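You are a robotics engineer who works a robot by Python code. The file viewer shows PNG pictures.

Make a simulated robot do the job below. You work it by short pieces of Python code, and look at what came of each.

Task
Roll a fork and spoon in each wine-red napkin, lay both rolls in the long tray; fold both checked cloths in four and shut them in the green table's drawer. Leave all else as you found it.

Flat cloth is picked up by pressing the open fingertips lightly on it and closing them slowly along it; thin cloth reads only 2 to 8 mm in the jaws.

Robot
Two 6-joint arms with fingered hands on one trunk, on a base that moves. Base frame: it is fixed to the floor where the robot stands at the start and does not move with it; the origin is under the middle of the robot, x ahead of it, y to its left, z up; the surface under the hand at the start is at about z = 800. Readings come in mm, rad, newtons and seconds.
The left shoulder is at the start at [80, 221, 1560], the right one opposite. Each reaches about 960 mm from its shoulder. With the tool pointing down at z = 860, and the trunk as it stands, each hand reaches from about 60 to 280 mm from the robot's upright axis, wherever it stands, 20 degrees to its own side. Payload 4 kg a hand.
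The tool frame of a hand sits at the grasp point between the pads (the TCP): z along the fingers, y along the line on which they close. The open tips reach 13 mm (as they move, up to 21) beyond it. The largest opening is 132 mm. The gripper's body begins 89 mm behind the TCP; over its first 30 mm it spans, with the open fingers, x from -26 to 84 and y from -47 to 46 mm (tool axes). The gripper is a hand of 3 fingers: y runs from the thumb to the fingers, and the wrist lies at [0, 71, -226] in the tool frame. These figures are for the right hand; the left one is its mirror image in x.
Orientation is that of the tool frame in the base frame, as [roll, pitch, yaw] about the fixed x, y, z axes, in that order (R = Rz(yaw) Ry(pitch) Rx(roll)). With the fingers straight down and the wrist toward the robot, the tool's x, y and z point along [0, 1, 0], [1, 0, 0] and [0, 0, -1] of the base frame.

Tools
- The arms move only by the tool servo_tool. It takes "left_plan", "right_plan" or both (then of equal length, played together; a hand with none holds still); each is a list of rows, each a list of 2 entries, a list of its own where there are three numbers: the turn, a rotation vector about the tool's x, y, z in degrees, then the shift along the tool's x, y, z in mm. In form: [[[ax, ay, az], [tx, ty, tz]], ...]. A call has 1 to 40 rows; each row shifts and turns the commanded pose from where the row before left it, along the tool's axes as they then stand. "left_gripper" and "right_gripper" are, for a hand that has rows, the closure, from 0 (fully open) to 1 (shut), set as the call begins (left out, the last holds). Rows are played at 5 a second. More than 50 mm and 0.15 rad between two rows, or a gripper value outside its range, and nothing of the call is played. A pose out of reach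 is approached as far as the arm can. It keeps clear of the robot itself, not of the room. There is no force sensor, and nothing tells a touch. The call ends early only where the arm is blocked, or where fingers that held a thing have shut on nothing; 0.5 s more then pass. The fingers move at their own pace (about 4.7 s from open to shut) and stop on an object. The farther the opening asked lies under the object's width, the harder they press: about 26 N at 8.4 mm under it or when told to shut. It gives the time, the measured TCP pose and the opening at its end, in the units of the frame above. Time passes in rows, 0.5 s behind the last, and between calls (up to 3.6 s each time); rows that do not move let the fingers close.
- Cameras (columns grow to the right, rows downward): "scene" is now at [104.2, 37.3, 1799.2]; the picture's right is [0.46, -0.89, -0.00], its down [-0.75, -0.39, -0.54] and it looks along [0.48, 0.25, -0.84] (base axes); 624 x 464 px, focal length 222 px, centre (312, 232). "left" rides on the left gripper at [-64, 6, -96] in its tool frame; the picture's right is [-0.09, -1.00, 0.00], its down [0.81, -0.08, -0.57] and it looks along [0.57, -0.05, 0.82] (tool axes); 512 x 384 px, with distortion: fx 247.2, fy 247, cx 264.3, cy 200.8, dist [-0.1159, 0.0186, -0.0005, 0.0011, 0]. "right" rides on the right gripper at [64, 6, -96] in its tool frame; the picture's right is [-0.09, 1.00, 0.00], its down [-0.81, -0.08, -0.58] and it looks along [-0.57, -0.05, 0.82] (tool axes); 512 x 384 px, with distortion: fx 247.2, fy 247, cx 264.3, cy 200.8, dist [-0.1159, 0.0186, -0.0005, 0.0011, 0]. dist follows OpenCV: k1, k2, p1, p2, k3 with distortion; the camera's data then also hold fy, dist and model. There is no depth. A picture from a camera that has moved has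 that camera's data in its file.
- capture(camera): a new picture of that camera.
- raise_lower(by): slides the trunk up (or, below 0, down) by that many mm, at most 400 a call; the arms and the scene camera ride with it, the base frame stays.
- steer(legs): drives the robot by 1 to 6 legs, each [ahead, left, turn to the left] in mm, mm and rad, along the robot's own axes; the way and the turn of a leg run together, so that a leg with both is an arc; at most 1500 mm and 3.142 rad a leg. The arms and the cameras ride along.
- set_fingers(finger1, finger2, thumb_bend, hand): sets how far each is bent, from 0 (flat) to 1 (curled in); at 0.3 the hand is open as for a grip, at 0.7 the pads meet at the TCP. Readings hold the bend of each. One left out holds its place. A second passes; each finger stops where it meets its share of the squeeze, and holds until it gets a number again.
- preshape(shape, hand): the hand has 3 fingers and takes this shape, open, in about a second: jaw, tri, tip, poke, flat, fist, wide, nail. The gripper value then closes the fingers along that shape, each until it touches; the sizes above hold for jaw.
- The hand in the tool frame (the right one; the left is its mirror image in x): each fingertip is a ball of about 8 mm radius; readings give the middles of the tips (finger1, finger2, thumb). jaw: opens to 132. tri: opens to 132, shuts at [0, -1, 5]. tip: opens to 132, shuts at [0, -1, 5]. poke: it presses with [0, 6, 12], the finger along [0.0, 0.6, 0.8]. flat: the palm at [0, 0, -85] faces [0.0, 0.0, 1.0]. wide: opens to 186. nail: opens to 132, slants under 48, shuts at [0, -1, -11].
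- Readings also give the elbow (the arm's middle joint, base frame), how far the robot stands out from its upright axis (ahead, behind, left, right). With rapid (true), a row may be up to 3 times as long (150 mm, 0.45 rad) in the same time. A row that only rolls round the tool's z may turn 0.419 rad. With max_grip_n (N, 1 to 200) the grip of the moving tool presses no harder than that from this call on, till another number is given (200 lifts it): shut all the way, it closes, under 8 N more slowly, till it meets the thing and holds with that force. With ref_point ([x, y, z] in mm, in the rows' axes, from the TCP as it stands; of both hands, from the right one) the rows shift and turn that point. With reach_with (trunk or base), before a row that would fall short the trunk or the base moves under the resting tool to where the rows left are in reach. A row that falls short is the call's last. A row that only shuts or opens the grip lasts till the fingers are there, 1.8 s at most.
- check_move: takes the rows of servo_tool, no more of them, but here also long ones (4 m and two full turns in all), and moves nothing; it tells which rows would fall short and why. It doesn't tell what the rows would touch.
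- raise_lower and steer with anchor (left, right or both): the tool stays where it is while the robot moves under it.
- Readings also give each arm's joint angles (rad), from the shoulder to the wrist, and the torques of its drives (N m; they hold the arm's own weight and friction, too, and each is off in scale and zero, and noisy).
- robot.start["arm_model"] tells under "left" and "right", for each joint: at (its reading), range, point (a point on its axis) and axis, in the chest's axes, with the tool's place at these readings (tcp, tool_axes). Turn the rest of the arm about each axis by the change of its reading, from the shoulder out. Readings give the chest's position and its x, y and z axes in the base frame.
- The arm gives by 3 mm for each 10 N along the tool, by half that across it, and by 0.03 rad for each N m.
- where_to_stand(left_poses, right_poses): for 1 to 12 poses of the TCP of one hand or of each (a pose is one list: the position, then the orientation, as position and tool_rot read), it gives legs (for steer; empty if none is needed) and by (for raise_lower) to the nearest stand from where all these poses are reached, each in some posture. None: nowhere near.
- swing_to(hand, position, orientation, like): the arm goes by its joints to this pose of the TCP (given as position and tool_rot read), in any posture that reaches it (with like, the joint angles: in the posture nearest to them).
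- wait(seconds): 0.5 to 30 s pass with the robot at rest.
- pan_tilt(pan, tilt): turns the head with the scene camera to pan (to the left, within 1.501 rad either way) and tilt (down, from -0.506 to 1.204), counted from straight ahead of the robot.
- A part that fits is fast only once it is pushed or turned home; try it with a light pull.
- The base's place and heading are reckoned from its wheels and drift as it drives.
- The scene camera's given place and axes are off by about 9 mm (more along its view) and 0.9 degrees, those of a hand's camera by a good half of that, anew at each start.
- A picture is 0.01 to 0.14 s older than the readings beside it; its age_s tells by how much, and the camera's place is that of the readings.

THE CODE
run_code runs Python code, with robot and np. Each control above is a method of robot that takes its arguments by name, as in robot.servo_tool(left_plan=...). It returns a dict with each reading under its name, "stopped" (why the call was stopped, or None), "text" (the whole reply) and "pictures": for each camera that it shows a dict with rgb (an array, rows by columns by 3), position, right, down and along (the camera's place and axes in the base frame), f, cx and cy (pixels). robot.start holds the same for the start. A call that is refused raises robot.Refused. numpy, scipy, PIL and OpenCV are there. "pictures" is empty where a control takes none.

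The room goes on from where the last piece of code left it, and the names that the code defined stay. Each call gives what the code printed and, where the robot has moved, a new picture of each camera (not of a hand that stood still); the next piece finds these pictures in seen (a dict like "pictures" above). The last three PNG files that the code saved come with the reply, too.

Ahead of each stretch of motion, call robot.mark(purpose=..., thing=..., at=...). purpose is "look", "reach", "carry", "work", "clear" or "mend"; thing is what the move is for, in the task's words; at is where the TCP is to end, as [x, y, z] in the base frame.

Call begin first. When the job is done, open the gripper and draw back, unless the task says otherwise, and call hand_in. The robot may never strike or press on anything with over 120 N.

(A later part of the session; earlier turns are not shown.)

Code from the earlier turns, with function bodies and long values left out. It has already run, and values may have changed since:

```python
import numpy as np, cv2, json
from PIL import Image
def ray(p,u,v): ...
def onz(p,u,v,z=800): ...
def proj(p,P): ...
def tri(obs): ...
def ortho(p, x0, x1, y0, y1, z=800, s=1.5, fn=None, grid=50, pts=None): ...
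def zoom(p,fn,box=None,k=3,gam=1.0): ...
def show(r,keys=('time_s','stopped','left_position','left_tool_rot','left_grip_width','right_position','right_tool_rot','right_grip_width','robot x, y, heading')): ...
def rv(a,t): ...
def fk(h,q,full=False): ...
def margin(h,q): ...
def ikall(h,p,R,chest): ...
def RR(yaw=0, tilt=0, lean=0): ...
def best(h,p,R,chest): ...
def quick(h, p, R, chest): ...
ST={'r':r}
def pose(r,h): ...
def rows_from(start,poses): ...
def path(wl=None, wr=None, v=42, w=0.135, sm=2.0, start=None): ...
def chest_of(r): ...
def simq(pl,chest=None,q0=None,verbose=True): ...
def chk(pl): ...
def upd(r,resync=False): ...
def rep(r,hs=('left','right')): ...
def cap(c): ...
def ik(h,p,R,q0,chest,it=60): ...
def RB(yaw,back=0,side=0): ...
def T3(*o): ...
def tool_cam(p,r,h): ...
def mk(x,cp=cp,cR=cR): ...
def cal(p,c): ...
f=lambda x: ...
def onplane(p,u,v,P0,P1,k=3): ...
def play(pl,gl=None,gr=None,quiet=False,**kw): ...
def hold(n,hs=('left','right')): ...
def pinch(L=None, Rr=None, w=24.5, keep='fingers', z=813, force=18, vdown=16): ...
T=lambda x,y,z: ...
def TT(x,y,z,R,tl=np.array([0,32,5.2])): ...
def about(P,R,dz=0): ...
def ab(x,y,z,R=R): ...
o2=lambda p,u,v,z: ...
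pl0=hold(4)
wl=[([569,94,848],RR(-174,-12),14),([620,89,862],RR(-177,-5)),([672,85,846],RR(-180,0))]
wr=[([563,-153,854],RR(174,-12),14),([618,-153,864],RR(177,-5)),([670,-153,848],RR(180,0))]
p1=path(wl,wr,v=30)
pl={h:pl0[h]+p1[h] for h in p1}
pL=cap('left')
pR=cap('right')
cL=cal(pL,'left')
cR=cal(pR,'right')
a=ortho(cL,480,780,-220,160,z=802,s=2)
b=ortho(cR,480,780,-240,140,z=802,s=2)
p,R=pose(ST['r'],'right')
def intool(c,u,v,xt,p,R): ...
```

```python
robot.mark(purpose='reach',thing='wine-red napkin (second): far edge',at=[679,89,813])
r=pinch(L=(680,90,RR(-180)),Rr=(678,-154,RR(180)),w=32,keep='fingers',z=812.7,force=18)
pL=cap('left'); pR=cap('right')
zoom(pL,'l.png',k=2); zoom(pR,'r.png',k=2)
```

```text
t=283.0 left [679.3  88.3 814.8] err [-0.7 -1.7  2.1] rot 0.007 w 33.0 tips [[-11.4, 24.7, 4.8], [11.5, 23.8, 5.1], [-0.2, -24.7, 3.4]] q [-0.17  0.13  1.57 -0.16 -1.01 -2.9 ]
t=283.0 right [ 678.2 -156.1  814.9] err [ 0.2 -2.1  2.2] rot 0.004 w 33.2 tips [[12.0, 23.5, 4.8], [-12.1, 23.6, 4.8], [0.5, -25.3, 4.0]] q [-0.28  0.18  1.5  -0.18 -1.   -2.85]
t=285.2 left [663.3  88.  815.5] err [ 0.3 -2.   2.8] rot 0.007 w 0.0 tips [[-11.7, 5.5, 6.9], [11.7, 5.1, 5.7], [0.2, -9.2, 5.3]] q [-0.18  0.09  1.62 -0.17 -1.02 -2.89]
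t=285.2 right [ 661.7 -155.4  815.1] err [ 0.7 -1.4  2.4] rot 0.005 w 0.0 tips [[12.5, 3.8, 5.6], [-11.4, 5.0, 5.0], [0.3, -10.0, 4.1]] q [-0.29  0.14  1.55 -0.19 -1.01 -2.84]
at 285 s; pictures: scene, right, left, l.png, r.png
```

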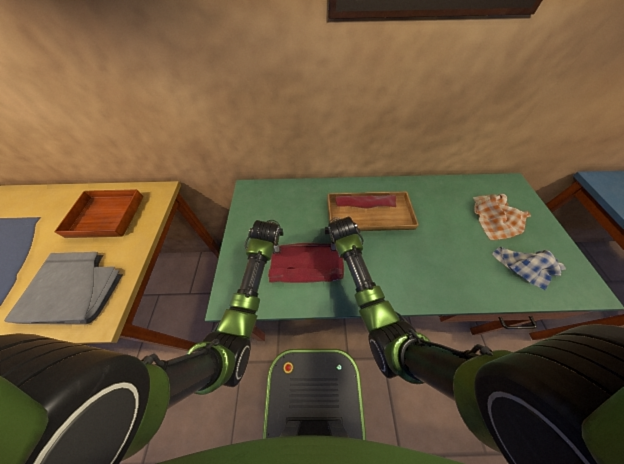

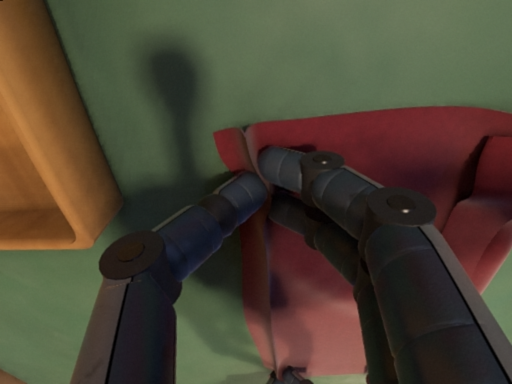

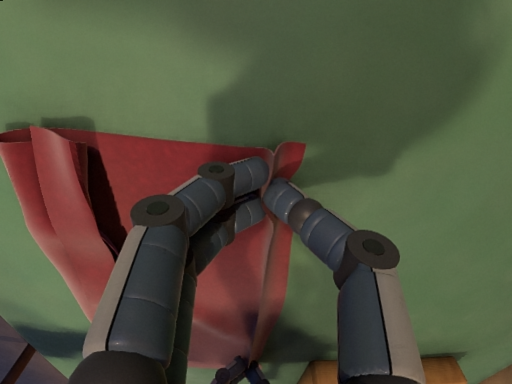

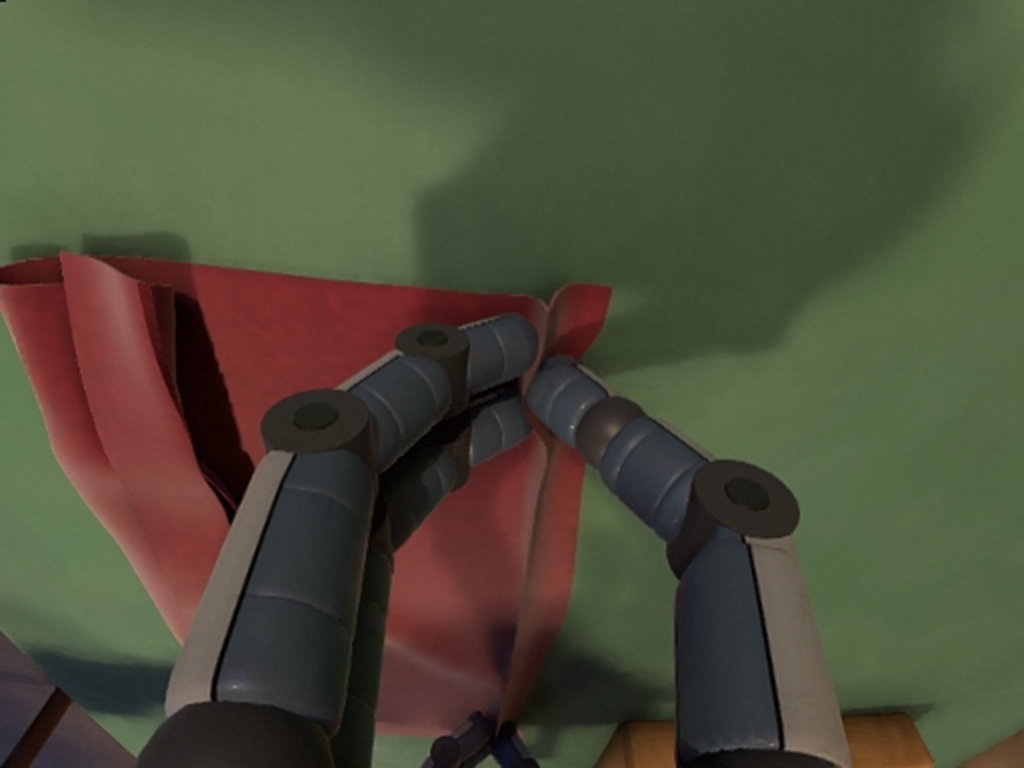

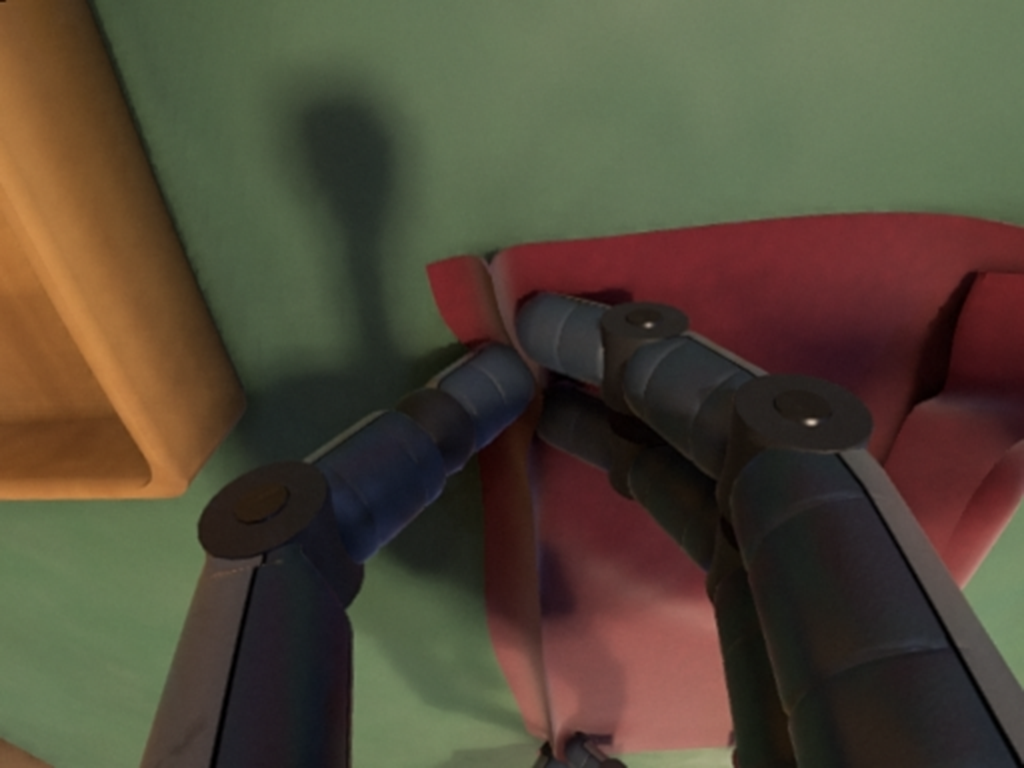

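```python
robot.mark(purpose='work',thing='wine-red napkin (second): wrap over fork and spoon',at=[485,88,822])
XZ=[(659,835,0),(640,868,0),(605,892,2),(565,898,4),(525,883,6),(497,851,8),(484,823,8)]
wl=[([x,90,z],RR(-180+3*i/6,t)) for i,(x,z,t) in enumerate(XZ)]
wr=[([x-3,-154,z],RR(180-3*i/6,t)) for i,(x,z,t) in enumerate(XZ)]
pl=path(wl,wr,v=18); simq(pl)
if chk(pl): r=play(pl)
pL=cap('left'); pR=cap('right')
cL=cal(pL,'left'); cR=cal(pR,'right')
a=ortho(cL,430,680,-220,160,z=805,s=2); b=ortho(cR,430,680,-220,160,z=805,s=2)
Image.fromarray(np.vstack([a,b])).save('o.png')
zoom(pL,'l.png',k=2); zoom(pR,'r.png',k=2)
```

```text
left 17 rows maxerr 0.001 min [-0.39 -0.44  1.61 -0.44 -1.23 -2.91] max [-0.17  0.09  2.16 -0.15 -0.92 -2.52] maxstep 0.07
right 17 rows maxerr 0.001 min [-0.54 -0.37  1.54 -0.49 -1.24 -2.85] max [-0.3   0.15  2.11 -0.19 -0.97 -2.46] maxstep 0.07
check: every row is in reach
t=289.3 left [483.3  87.4 823.2] err [-0.7 -2.6  0.2] rot 0.002 w 0.0 tips [[-11.7, 5.5, 6.9], [11.8, 4.0, 6.0], [-0.2, -7.4, 3.9]] q [-0.41 -0.44  2.09 -0.47 -0.93 -2.5 ]
t=289.3 right [ 481.2 -154.6  821.9] err [ 0.2 -0.6 -1.1] rot 0.010 w 0.0 tips [[11.5, 3.2, 4.1], [-12.8, 3.4, 4.4], [-0.4, -8.1, 3.0]] q [-0.53 -0.38  2.05 -0.48 -0.96 -2.47]
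at 289 s; pictures: scene, right, left, o.png, l.png, r.png
```

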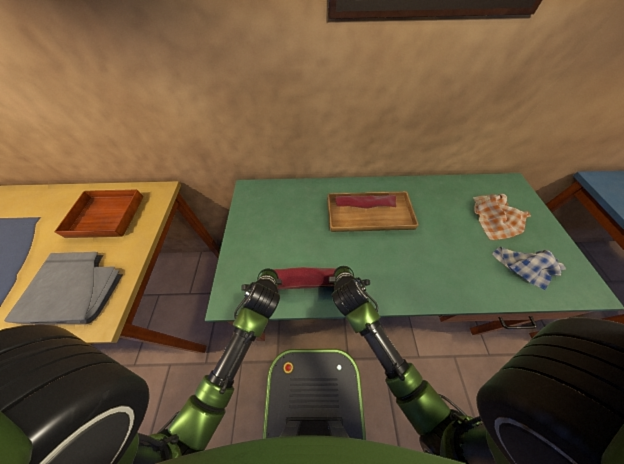

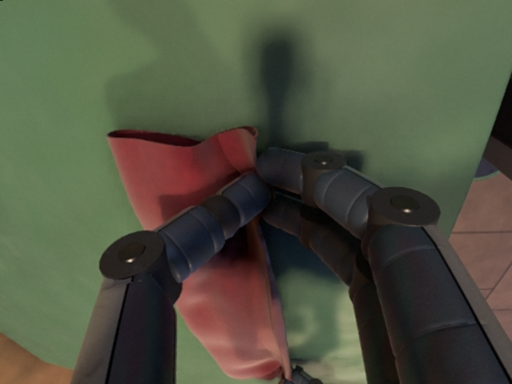

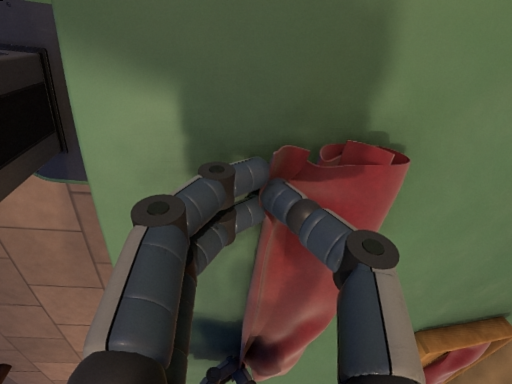

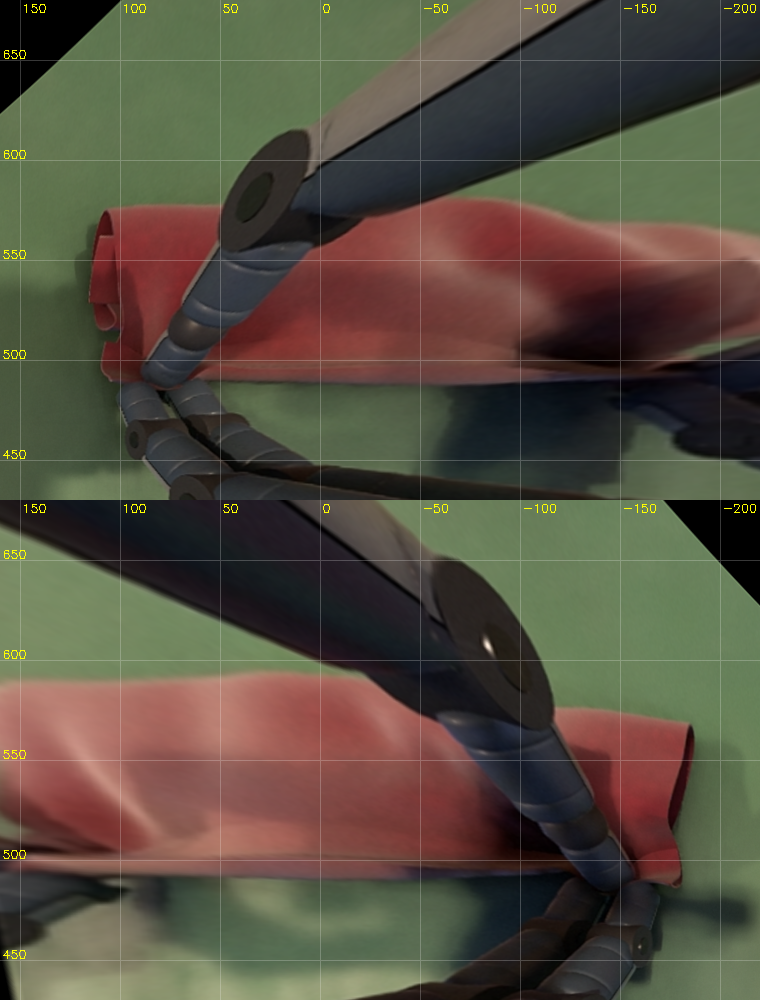

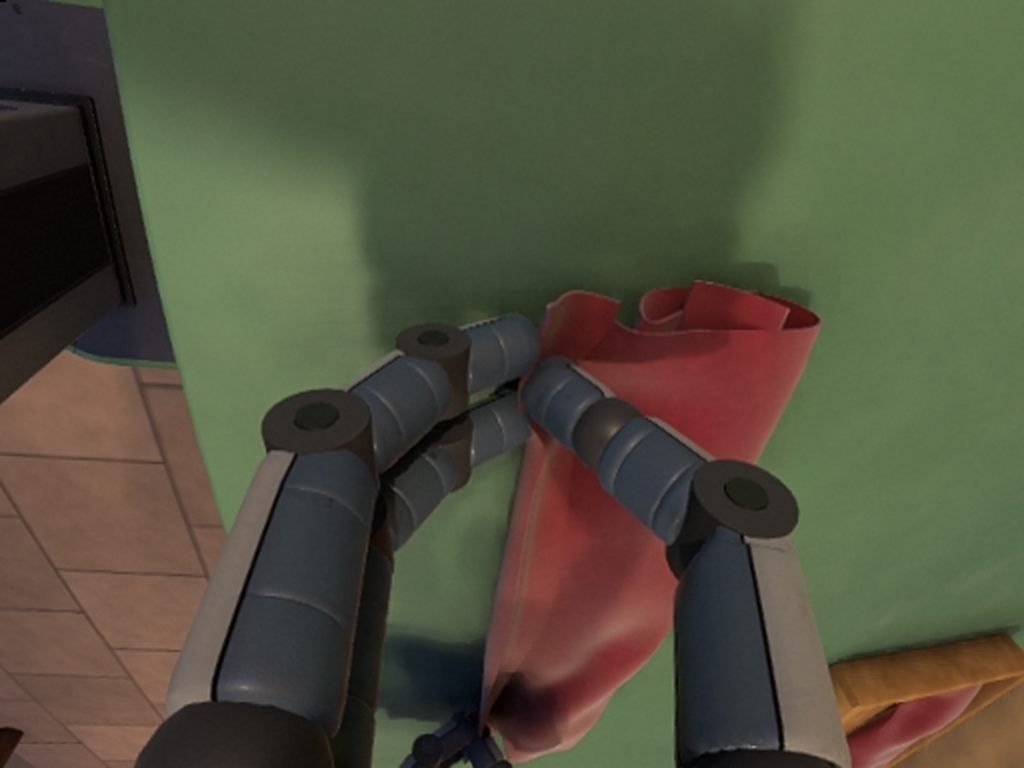

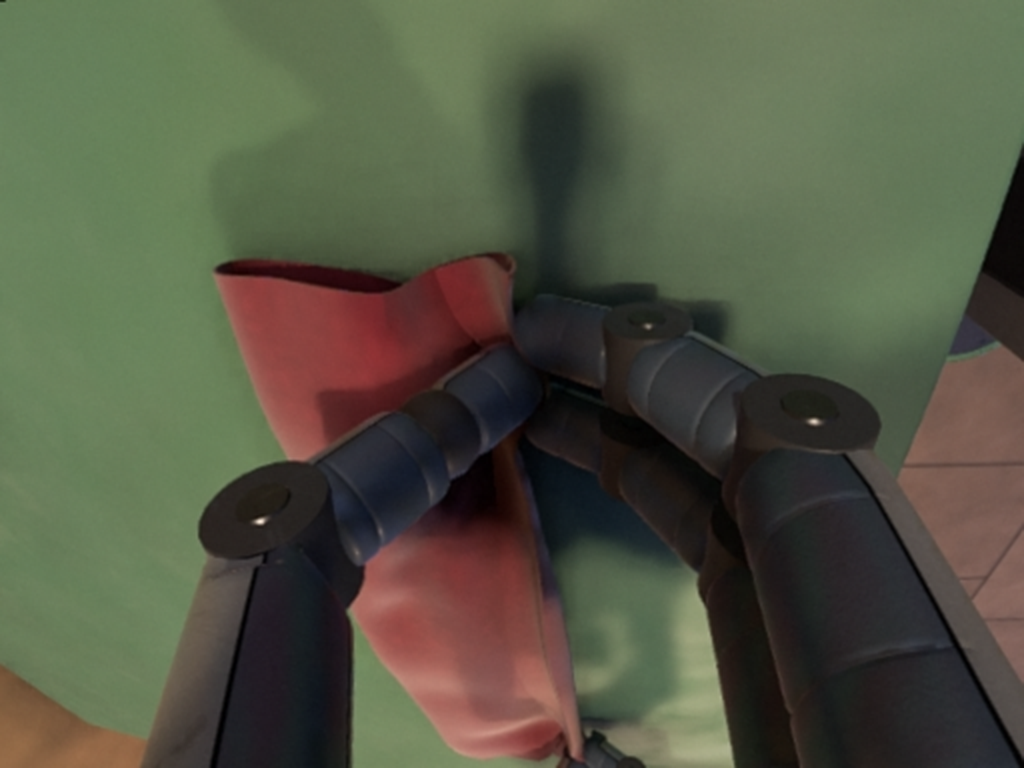

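```python
robot.mark(purpose='work',thing='wine-red napkin (second): draw the wrap tight',at=[461,88,820])
pl=path([([461,90,820],RR(-177,8))],[([459,-154,820],RR(177,8))],v=9,sm=1); simq(pl)
r=play(pl)
pL=cap('left'); pR=cap('right')
cL=cal(pL,'left'); cR=cal(pR,'right')
a=ortho(cL,430,680,-220,160,z=808,s=2); b=ortho(cR,430,680,-220,160,z=808,s=2)
Image.fromarray(np.vstack([a,b])).save('o.png')
zoom(pL,'l.png',k=2); zoom(pR,'r.png',k=2)
```

```text
left 4 rows maxerr 0.001 min [-0.43 -0.49  2.09 -0.49 -0.92 -2.51] max [-0.4  -0.45  2.11 -0.45 -0.92 -2.46] maxstep 0.03
right 4 rows maxerr 0.001 min [-0.58 -0.42  2.04 -0.53 -0.98 -2.45] max [-0.54 -0.38  2.07 -0.49 -0.98 -2.4 ] maxstep 0.02
t=290.4 left [461.   87.  820.3] err [ 0.  -3.   0.3] rot 0.002 w 0.0 tips [[-11.7, 5.5, 6.9], [11.8, 4.0, 6.0], [-0.2, -7.4, 3.9]] q [-0.46 -0.5   2.12 -0.51 -0.93 -2.42]
t=290.4 right [ 459.1 -154.7  819.1] err [ 0.1 -0.7 -0.9] rot 0.010 w 0.0 tips [[11.5, 3.2, 4.1], [-12.8, 3.4, 4.4], [-0.4, -8.1, 3.0]] q [-0.58 -0.44  2.08 -0.52 -0.96 -2.4 ]
at 290 s; pictures: scene, right, left, o.png, l.png, r.png
```

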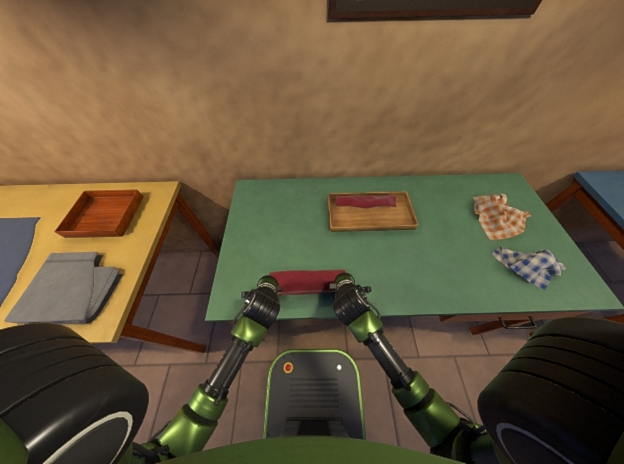

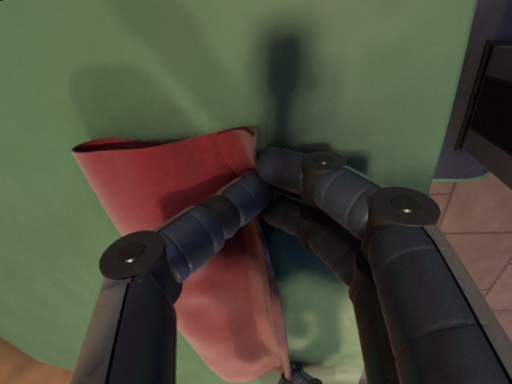

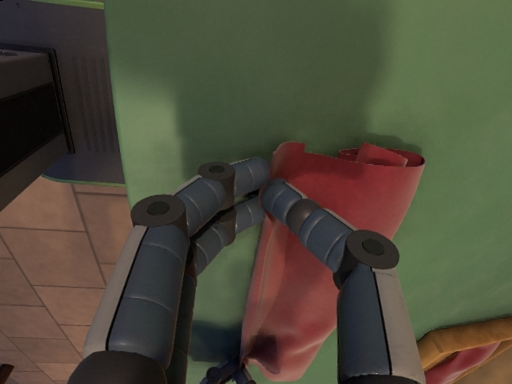

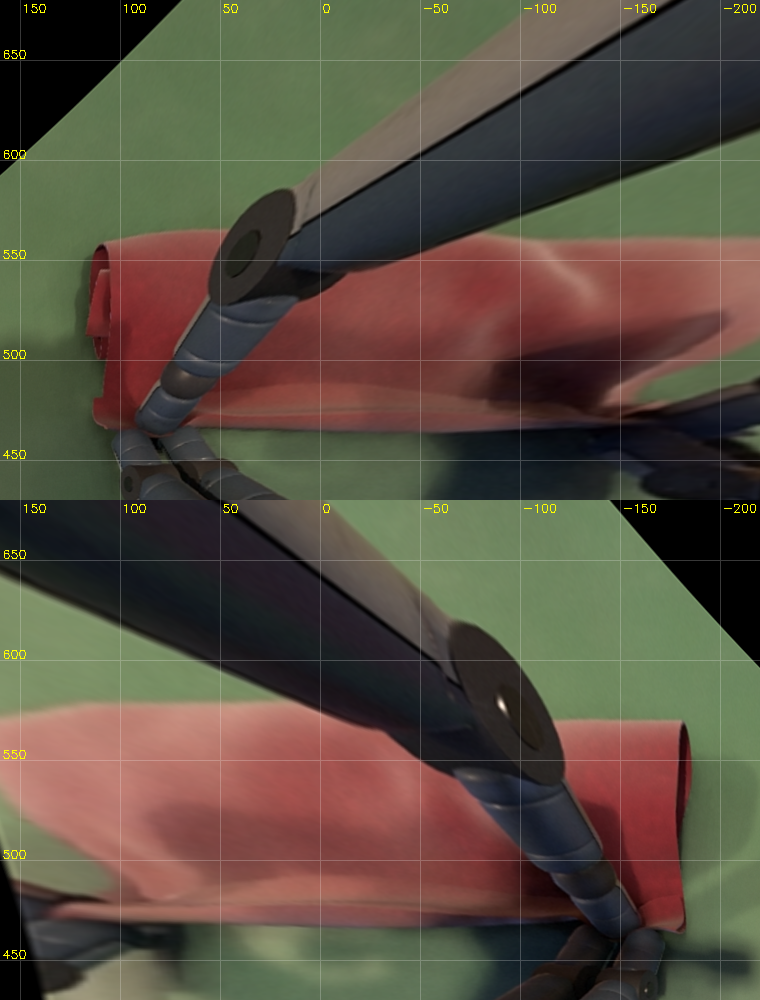

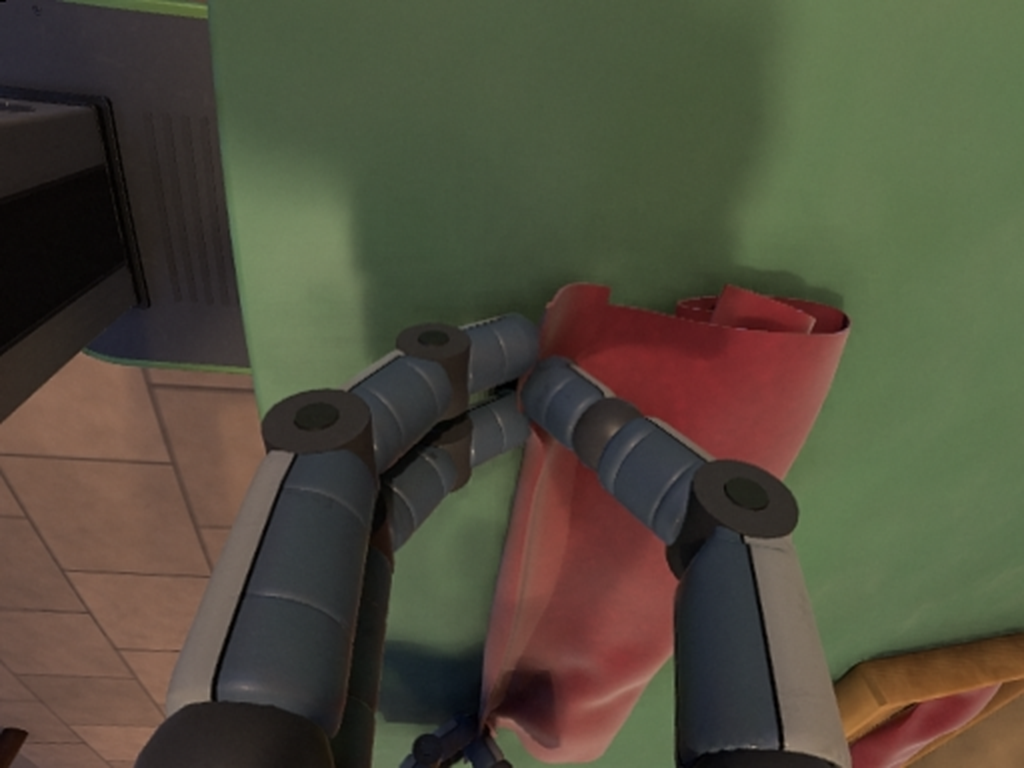

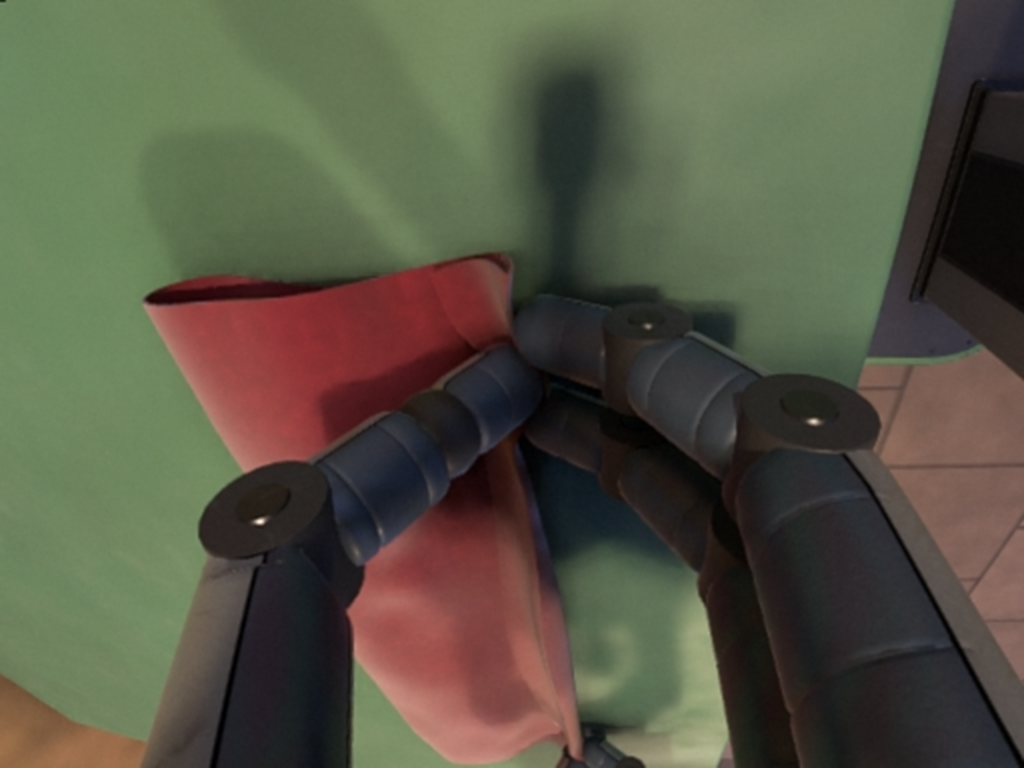

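```python
robot.mark(purpose='reach',thing='second roll',at=[533,50,850])
pl0=hold(3)
wl=[([458,90,846],RR(-177,7),10),([495,72,860],RR(-177,3)),([532,52,852],RR(-177,0))]
wr=[([456,-154,846],RR(177,7),10),([495,-136,860],RR(177,3)),([536,-116,852],RR(177,0))]
p1=path(wl,wr,v=22)
pl={h:pl0[h]+p1[h] for h in p1}; simq(pl)
if chk(pl): r=play(pl,gl=.45,gr=.45)
pL=cap('left'); pR=cap('right')
cL=cal(pL,'left'); cR=cal(pR,'right')
a=ortho(cL,430,680,-220,160,z=808,s=2); b=ortho(cR,430,680,-220,160,z=808,s=2)
Image.fromarray(np.vstack([a,b])).save('o.png')
zoom(pL,'l.png',k=2); zoom(pR,'r.png',k=2)
```

```text
left 12 rows maxerr 0.001 min [-0.43 -0.49  2.02 -0.49 -1.21 -2.64] max [-0.39 -0.19  2.18 -0.32 -0.92 -2.46] maxstep 0.07
right 12 rows maxerr 0.001 min [-0.58 -0.42  1.94 -0.53 -1.22 -2.6 ] max [-0.51 -0.11  2.13 -0.35 -0.98 -2.4 ] maxstep 0.07
check: every row is in reach
t=294.2 left [531.4  50.  852.3] err [-0.6 -2.   0.3] rot 0.008 w 72.4 tips [[-12.0, 45.1, 5.2], [12.3, 44.2, 5.8], [0.0, -45.9, 3.3]] q [-0.41 -0.2   2.03 -0.35 -1.22 -2.62]
t=294.2 right [ 535.9 -118.4  850.8] err [-0.1 -2.4 -1.2] rot 0.004 w 72.2 tips [[12.1, 44.8, 5.3], [-12.2, 44.0, 6.6], [-0.2, -44.7, 3.7]] q [-0.51 -0.13  1.96 -0.34 -1.22 -2.61]
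at 294 s; pictures: scene, right, left, o.png, l.png, r.png
```

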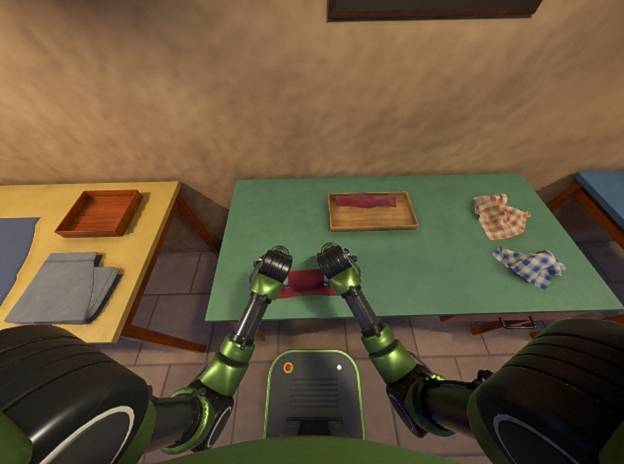

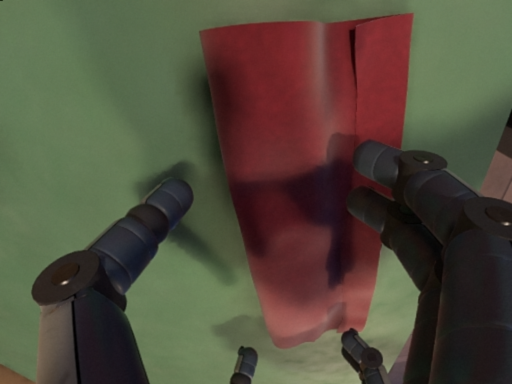

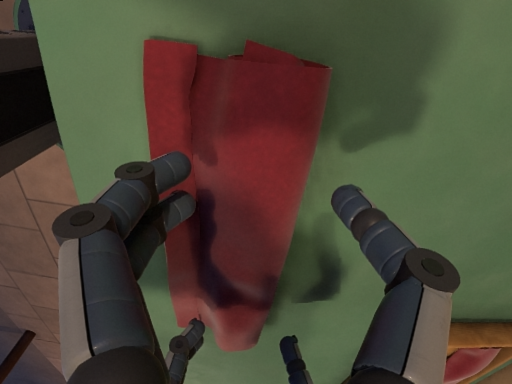

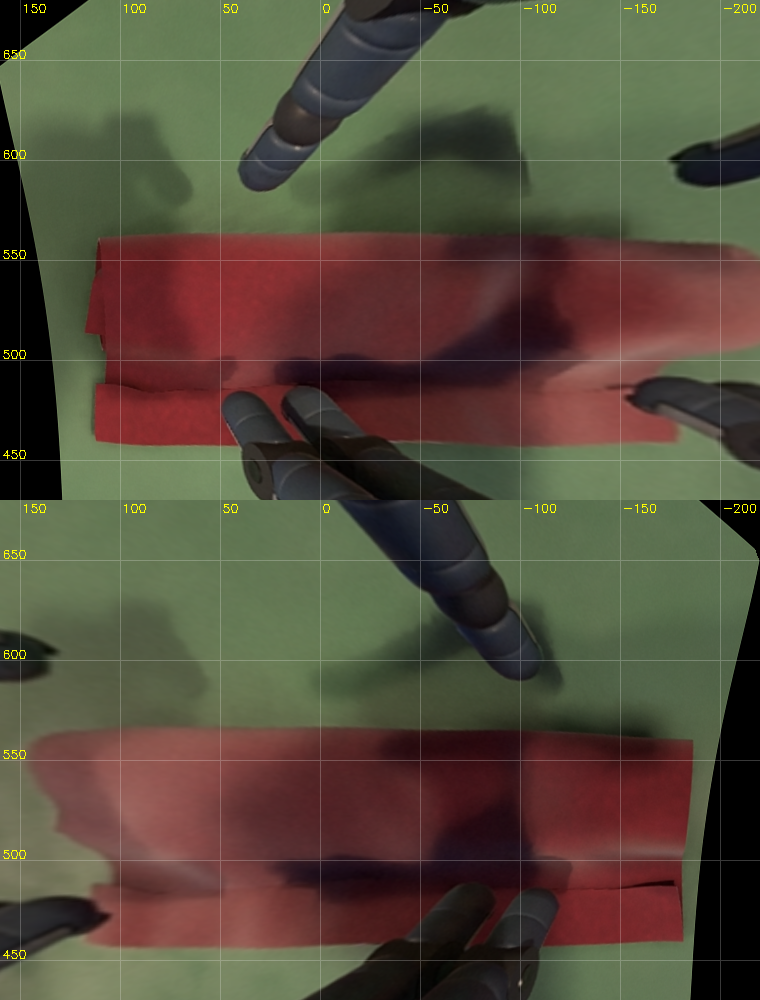

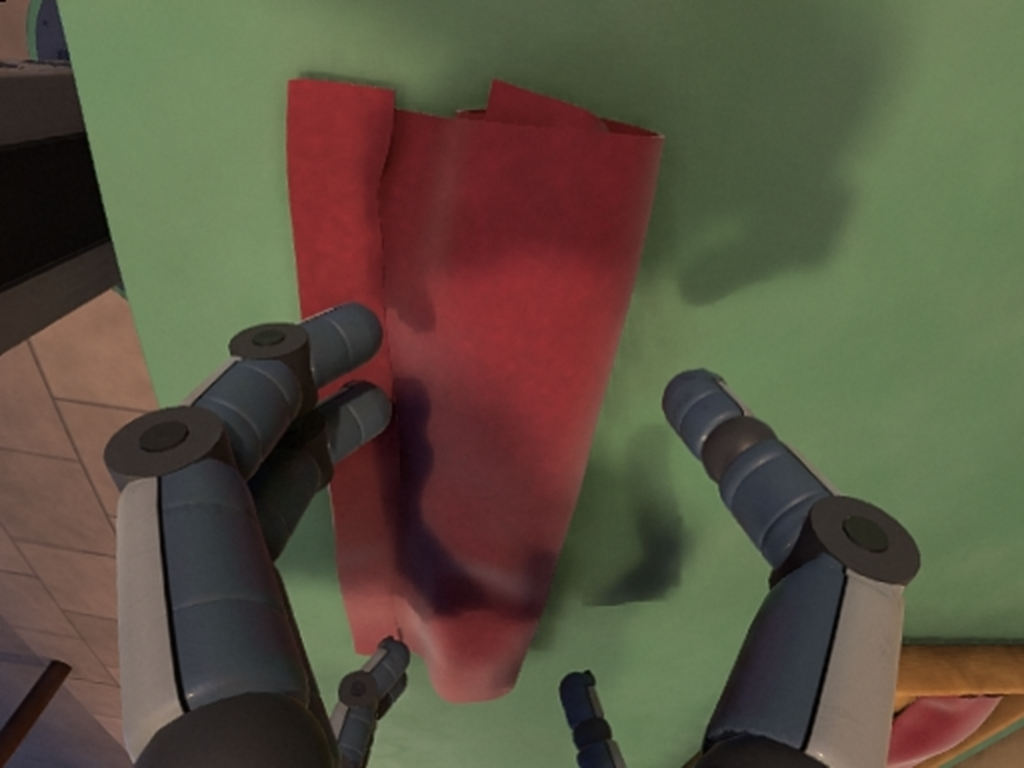

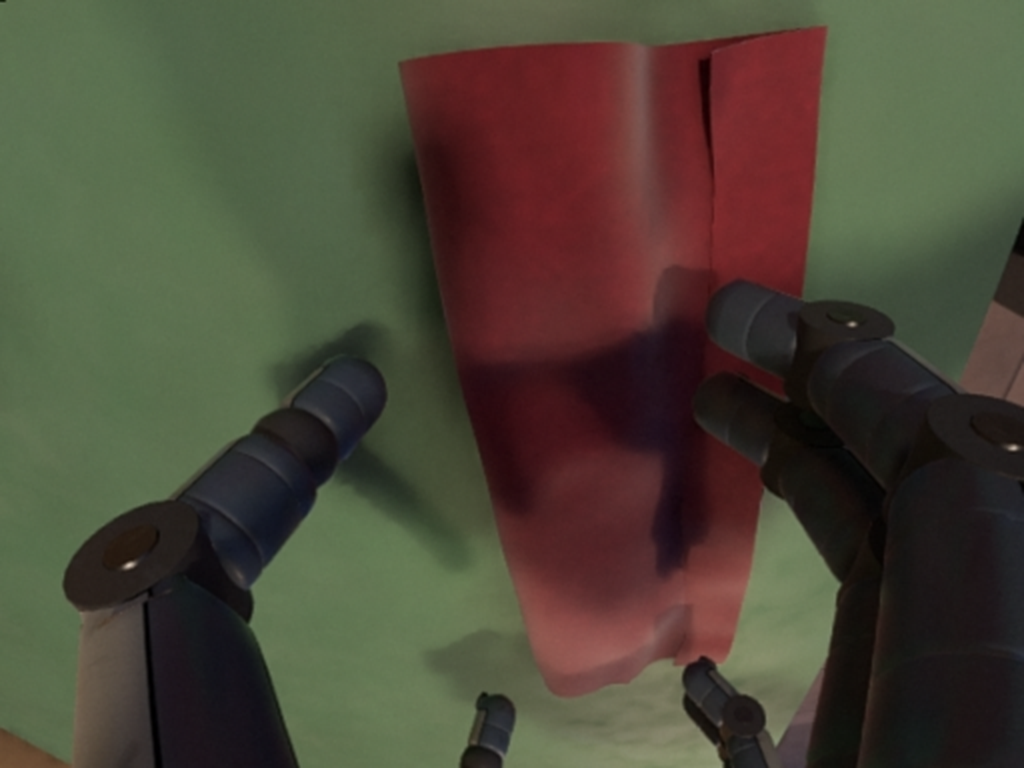

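```python
robot.mark(purpose='reach',thing='second roll',at=[538,50,816])
r=play(path([([538,52,830],RR(-178,0)),([538,52,815],RR(-178,0),8)],[([538,-114,830],RR(178,0)),([538,-114,816],RR(178,0),8)],v=16,sm=1))
n=10
pl={'left':[(np.array([538-min(14,2.8*(i+1)),52,815.]),RR(-178,0)) for i in range(n)],'right':[(np.array([538-min(19,2.8*(i+1)),-114,816.]),RR(178,0)) for i in range(n)]}
r=play(pl,gl=1,gr=1,max_grip_n=10)
pL=cap('left'); pR=cap('right')
zoom(pL,'l.png',k=2); zoom(pR,'r.png',k=2)
```

```text
t=295.7 left [537.9  50.1 815. ] err [-0.1 -1.9  0. ] rot 0.008 w 72.4 tips [[-12.0, 45.1, 5.2], [12.3, 44.2, 5.8], [0.0, -45.9, 3.3]] q [-0.4  -0.19  1.92 -0.34 -1.11 -2.61]
t=295.7 right [ 538.1 -115.9  815.1] err [ 0.1 -1.9 -0.9] rot 0.005 w 72.2 tips [[12.1, 44.8, 5.3], [-12.2, 44.0, 6.6], [-0.2, -44.7, 3.7]] q [-0.51 -0.13  1.85 -0.35 -1.12 -2.58]
t=298.2 left [523.3  49.8 815.7] err [-0.7 -2.2  0.7] rot 0.008 w 19.4 tips [[-11.9, 12.5, 6.0], [12.4, 16.4, 5.4], [-0.4, -24.0, 4.3]] q [-0.42 -0.23  1.94 -0.36 -1.11 -2.59]
t=298.2 right [ 518.3 -116.5  815.5] err [-0.7 -2.5 -0.5] rot 0.006 w 26.0 tips [[12.6, 21.5, 5.0], [-12.2, 18.7, 6.4], [0.2, -24.6, 4.1]] q [-0.53 -0.17  1.9  -0.36 -1.13 -2.56]
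at 298 s; pictures: scene, right, left, l.png, r.png
```

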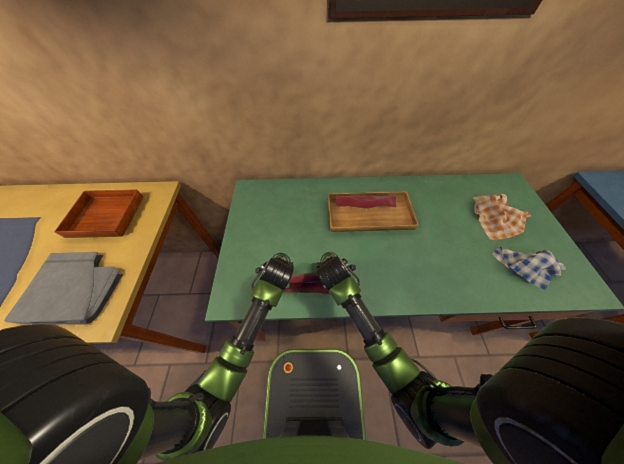

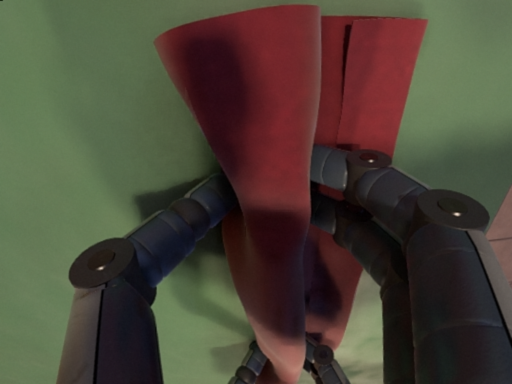

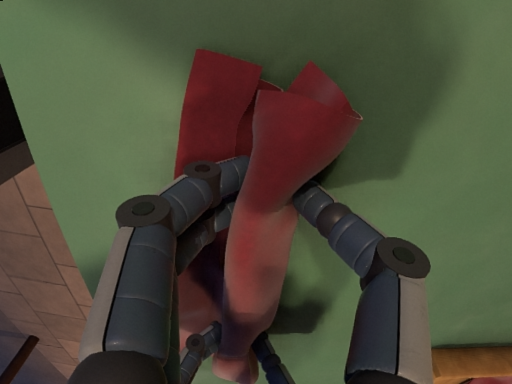

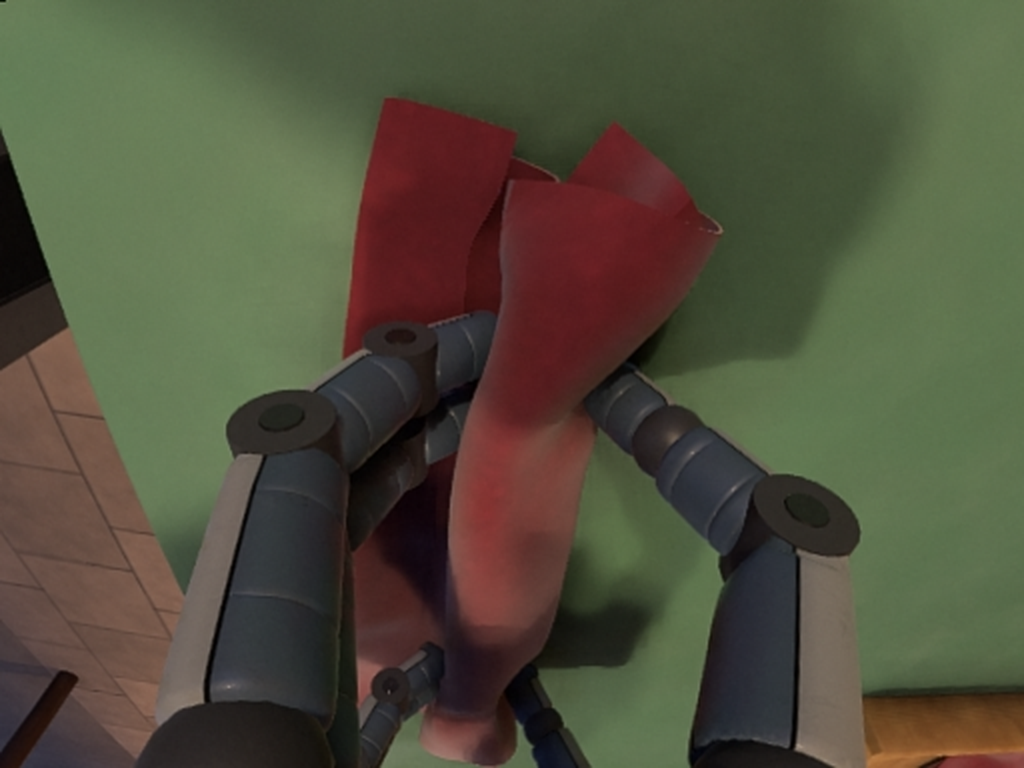

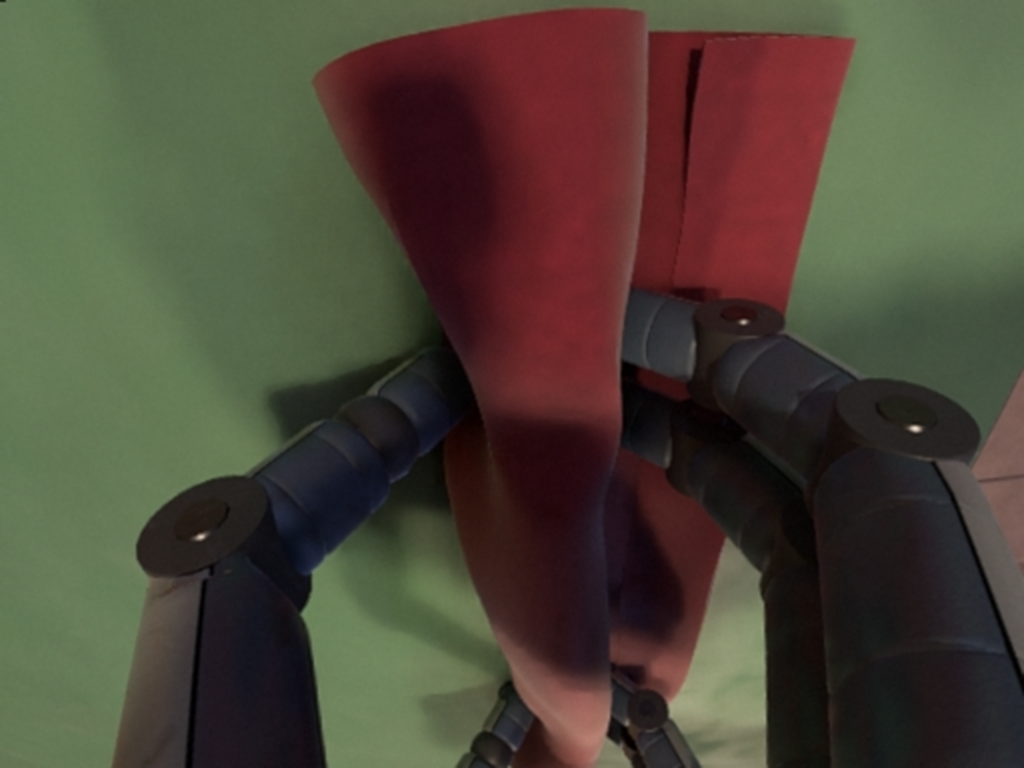

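```python
robot.mark(purpose='carry',thing='second roll',at=[525,50,915])
pl=path([([524,52,835],RR(-178,0),8),([524,52,915],RR(-178,0))],[([519,-114,836],RR(178,0),8),([519,-114,916],RR(178,0))],v=20,sm=1.5); simq(pl)
r=play(pl)
ps=cap('scene');pL=cap('left'); pR=cap('right')
zoom(pL,'l.png',k=2); zoom(pR,'r.png',k=2); zoom(ps,'s.png',box=(230,200,400,330),k=6)
```

```text
left 8 rows maxerr 0.001 min [-0.4  -0.22  1.94 -0.33 -1.38 -2.71] max [-0.4  -0.17  2.19 -0.3  -1.11 -2.61] maxstep 0.06
right 8 rows maxerr 0.001 min [-0.54 -0.16  1.89 -0.37 -1.41 -2.66] max [-0.54 -0.1   2.13 -0.34 -1.13 -2.56] maxstep 0.06
t=300.7 left [523.6  49.9 915.5] err [-0.4 -2.1  0.5] rot 0.008 w 7.7 tips [[-11.9, -0.9, 4.3], [12.5, 0.4, 3.2], [0.0, -16.0, 2.0]] q [-0.42 -0.17  2.2  -0.32 -1.4  -2.69]
t=300.7 right [ 518.6 -116.1  914.5] err [-0.4 -2.1 -1.5] rot 0.005 w 7.7 tips [[11.9, 6.2, 2.5], [-11.9, 6.1, 2.9], [-0.2, -7.2, 0.5]] q [-0.53 -0.12  2.15 -0.33 -1.41 -2.66]
at 301 s; pictures: scene, right, left, l.png, r.png, s.png
```

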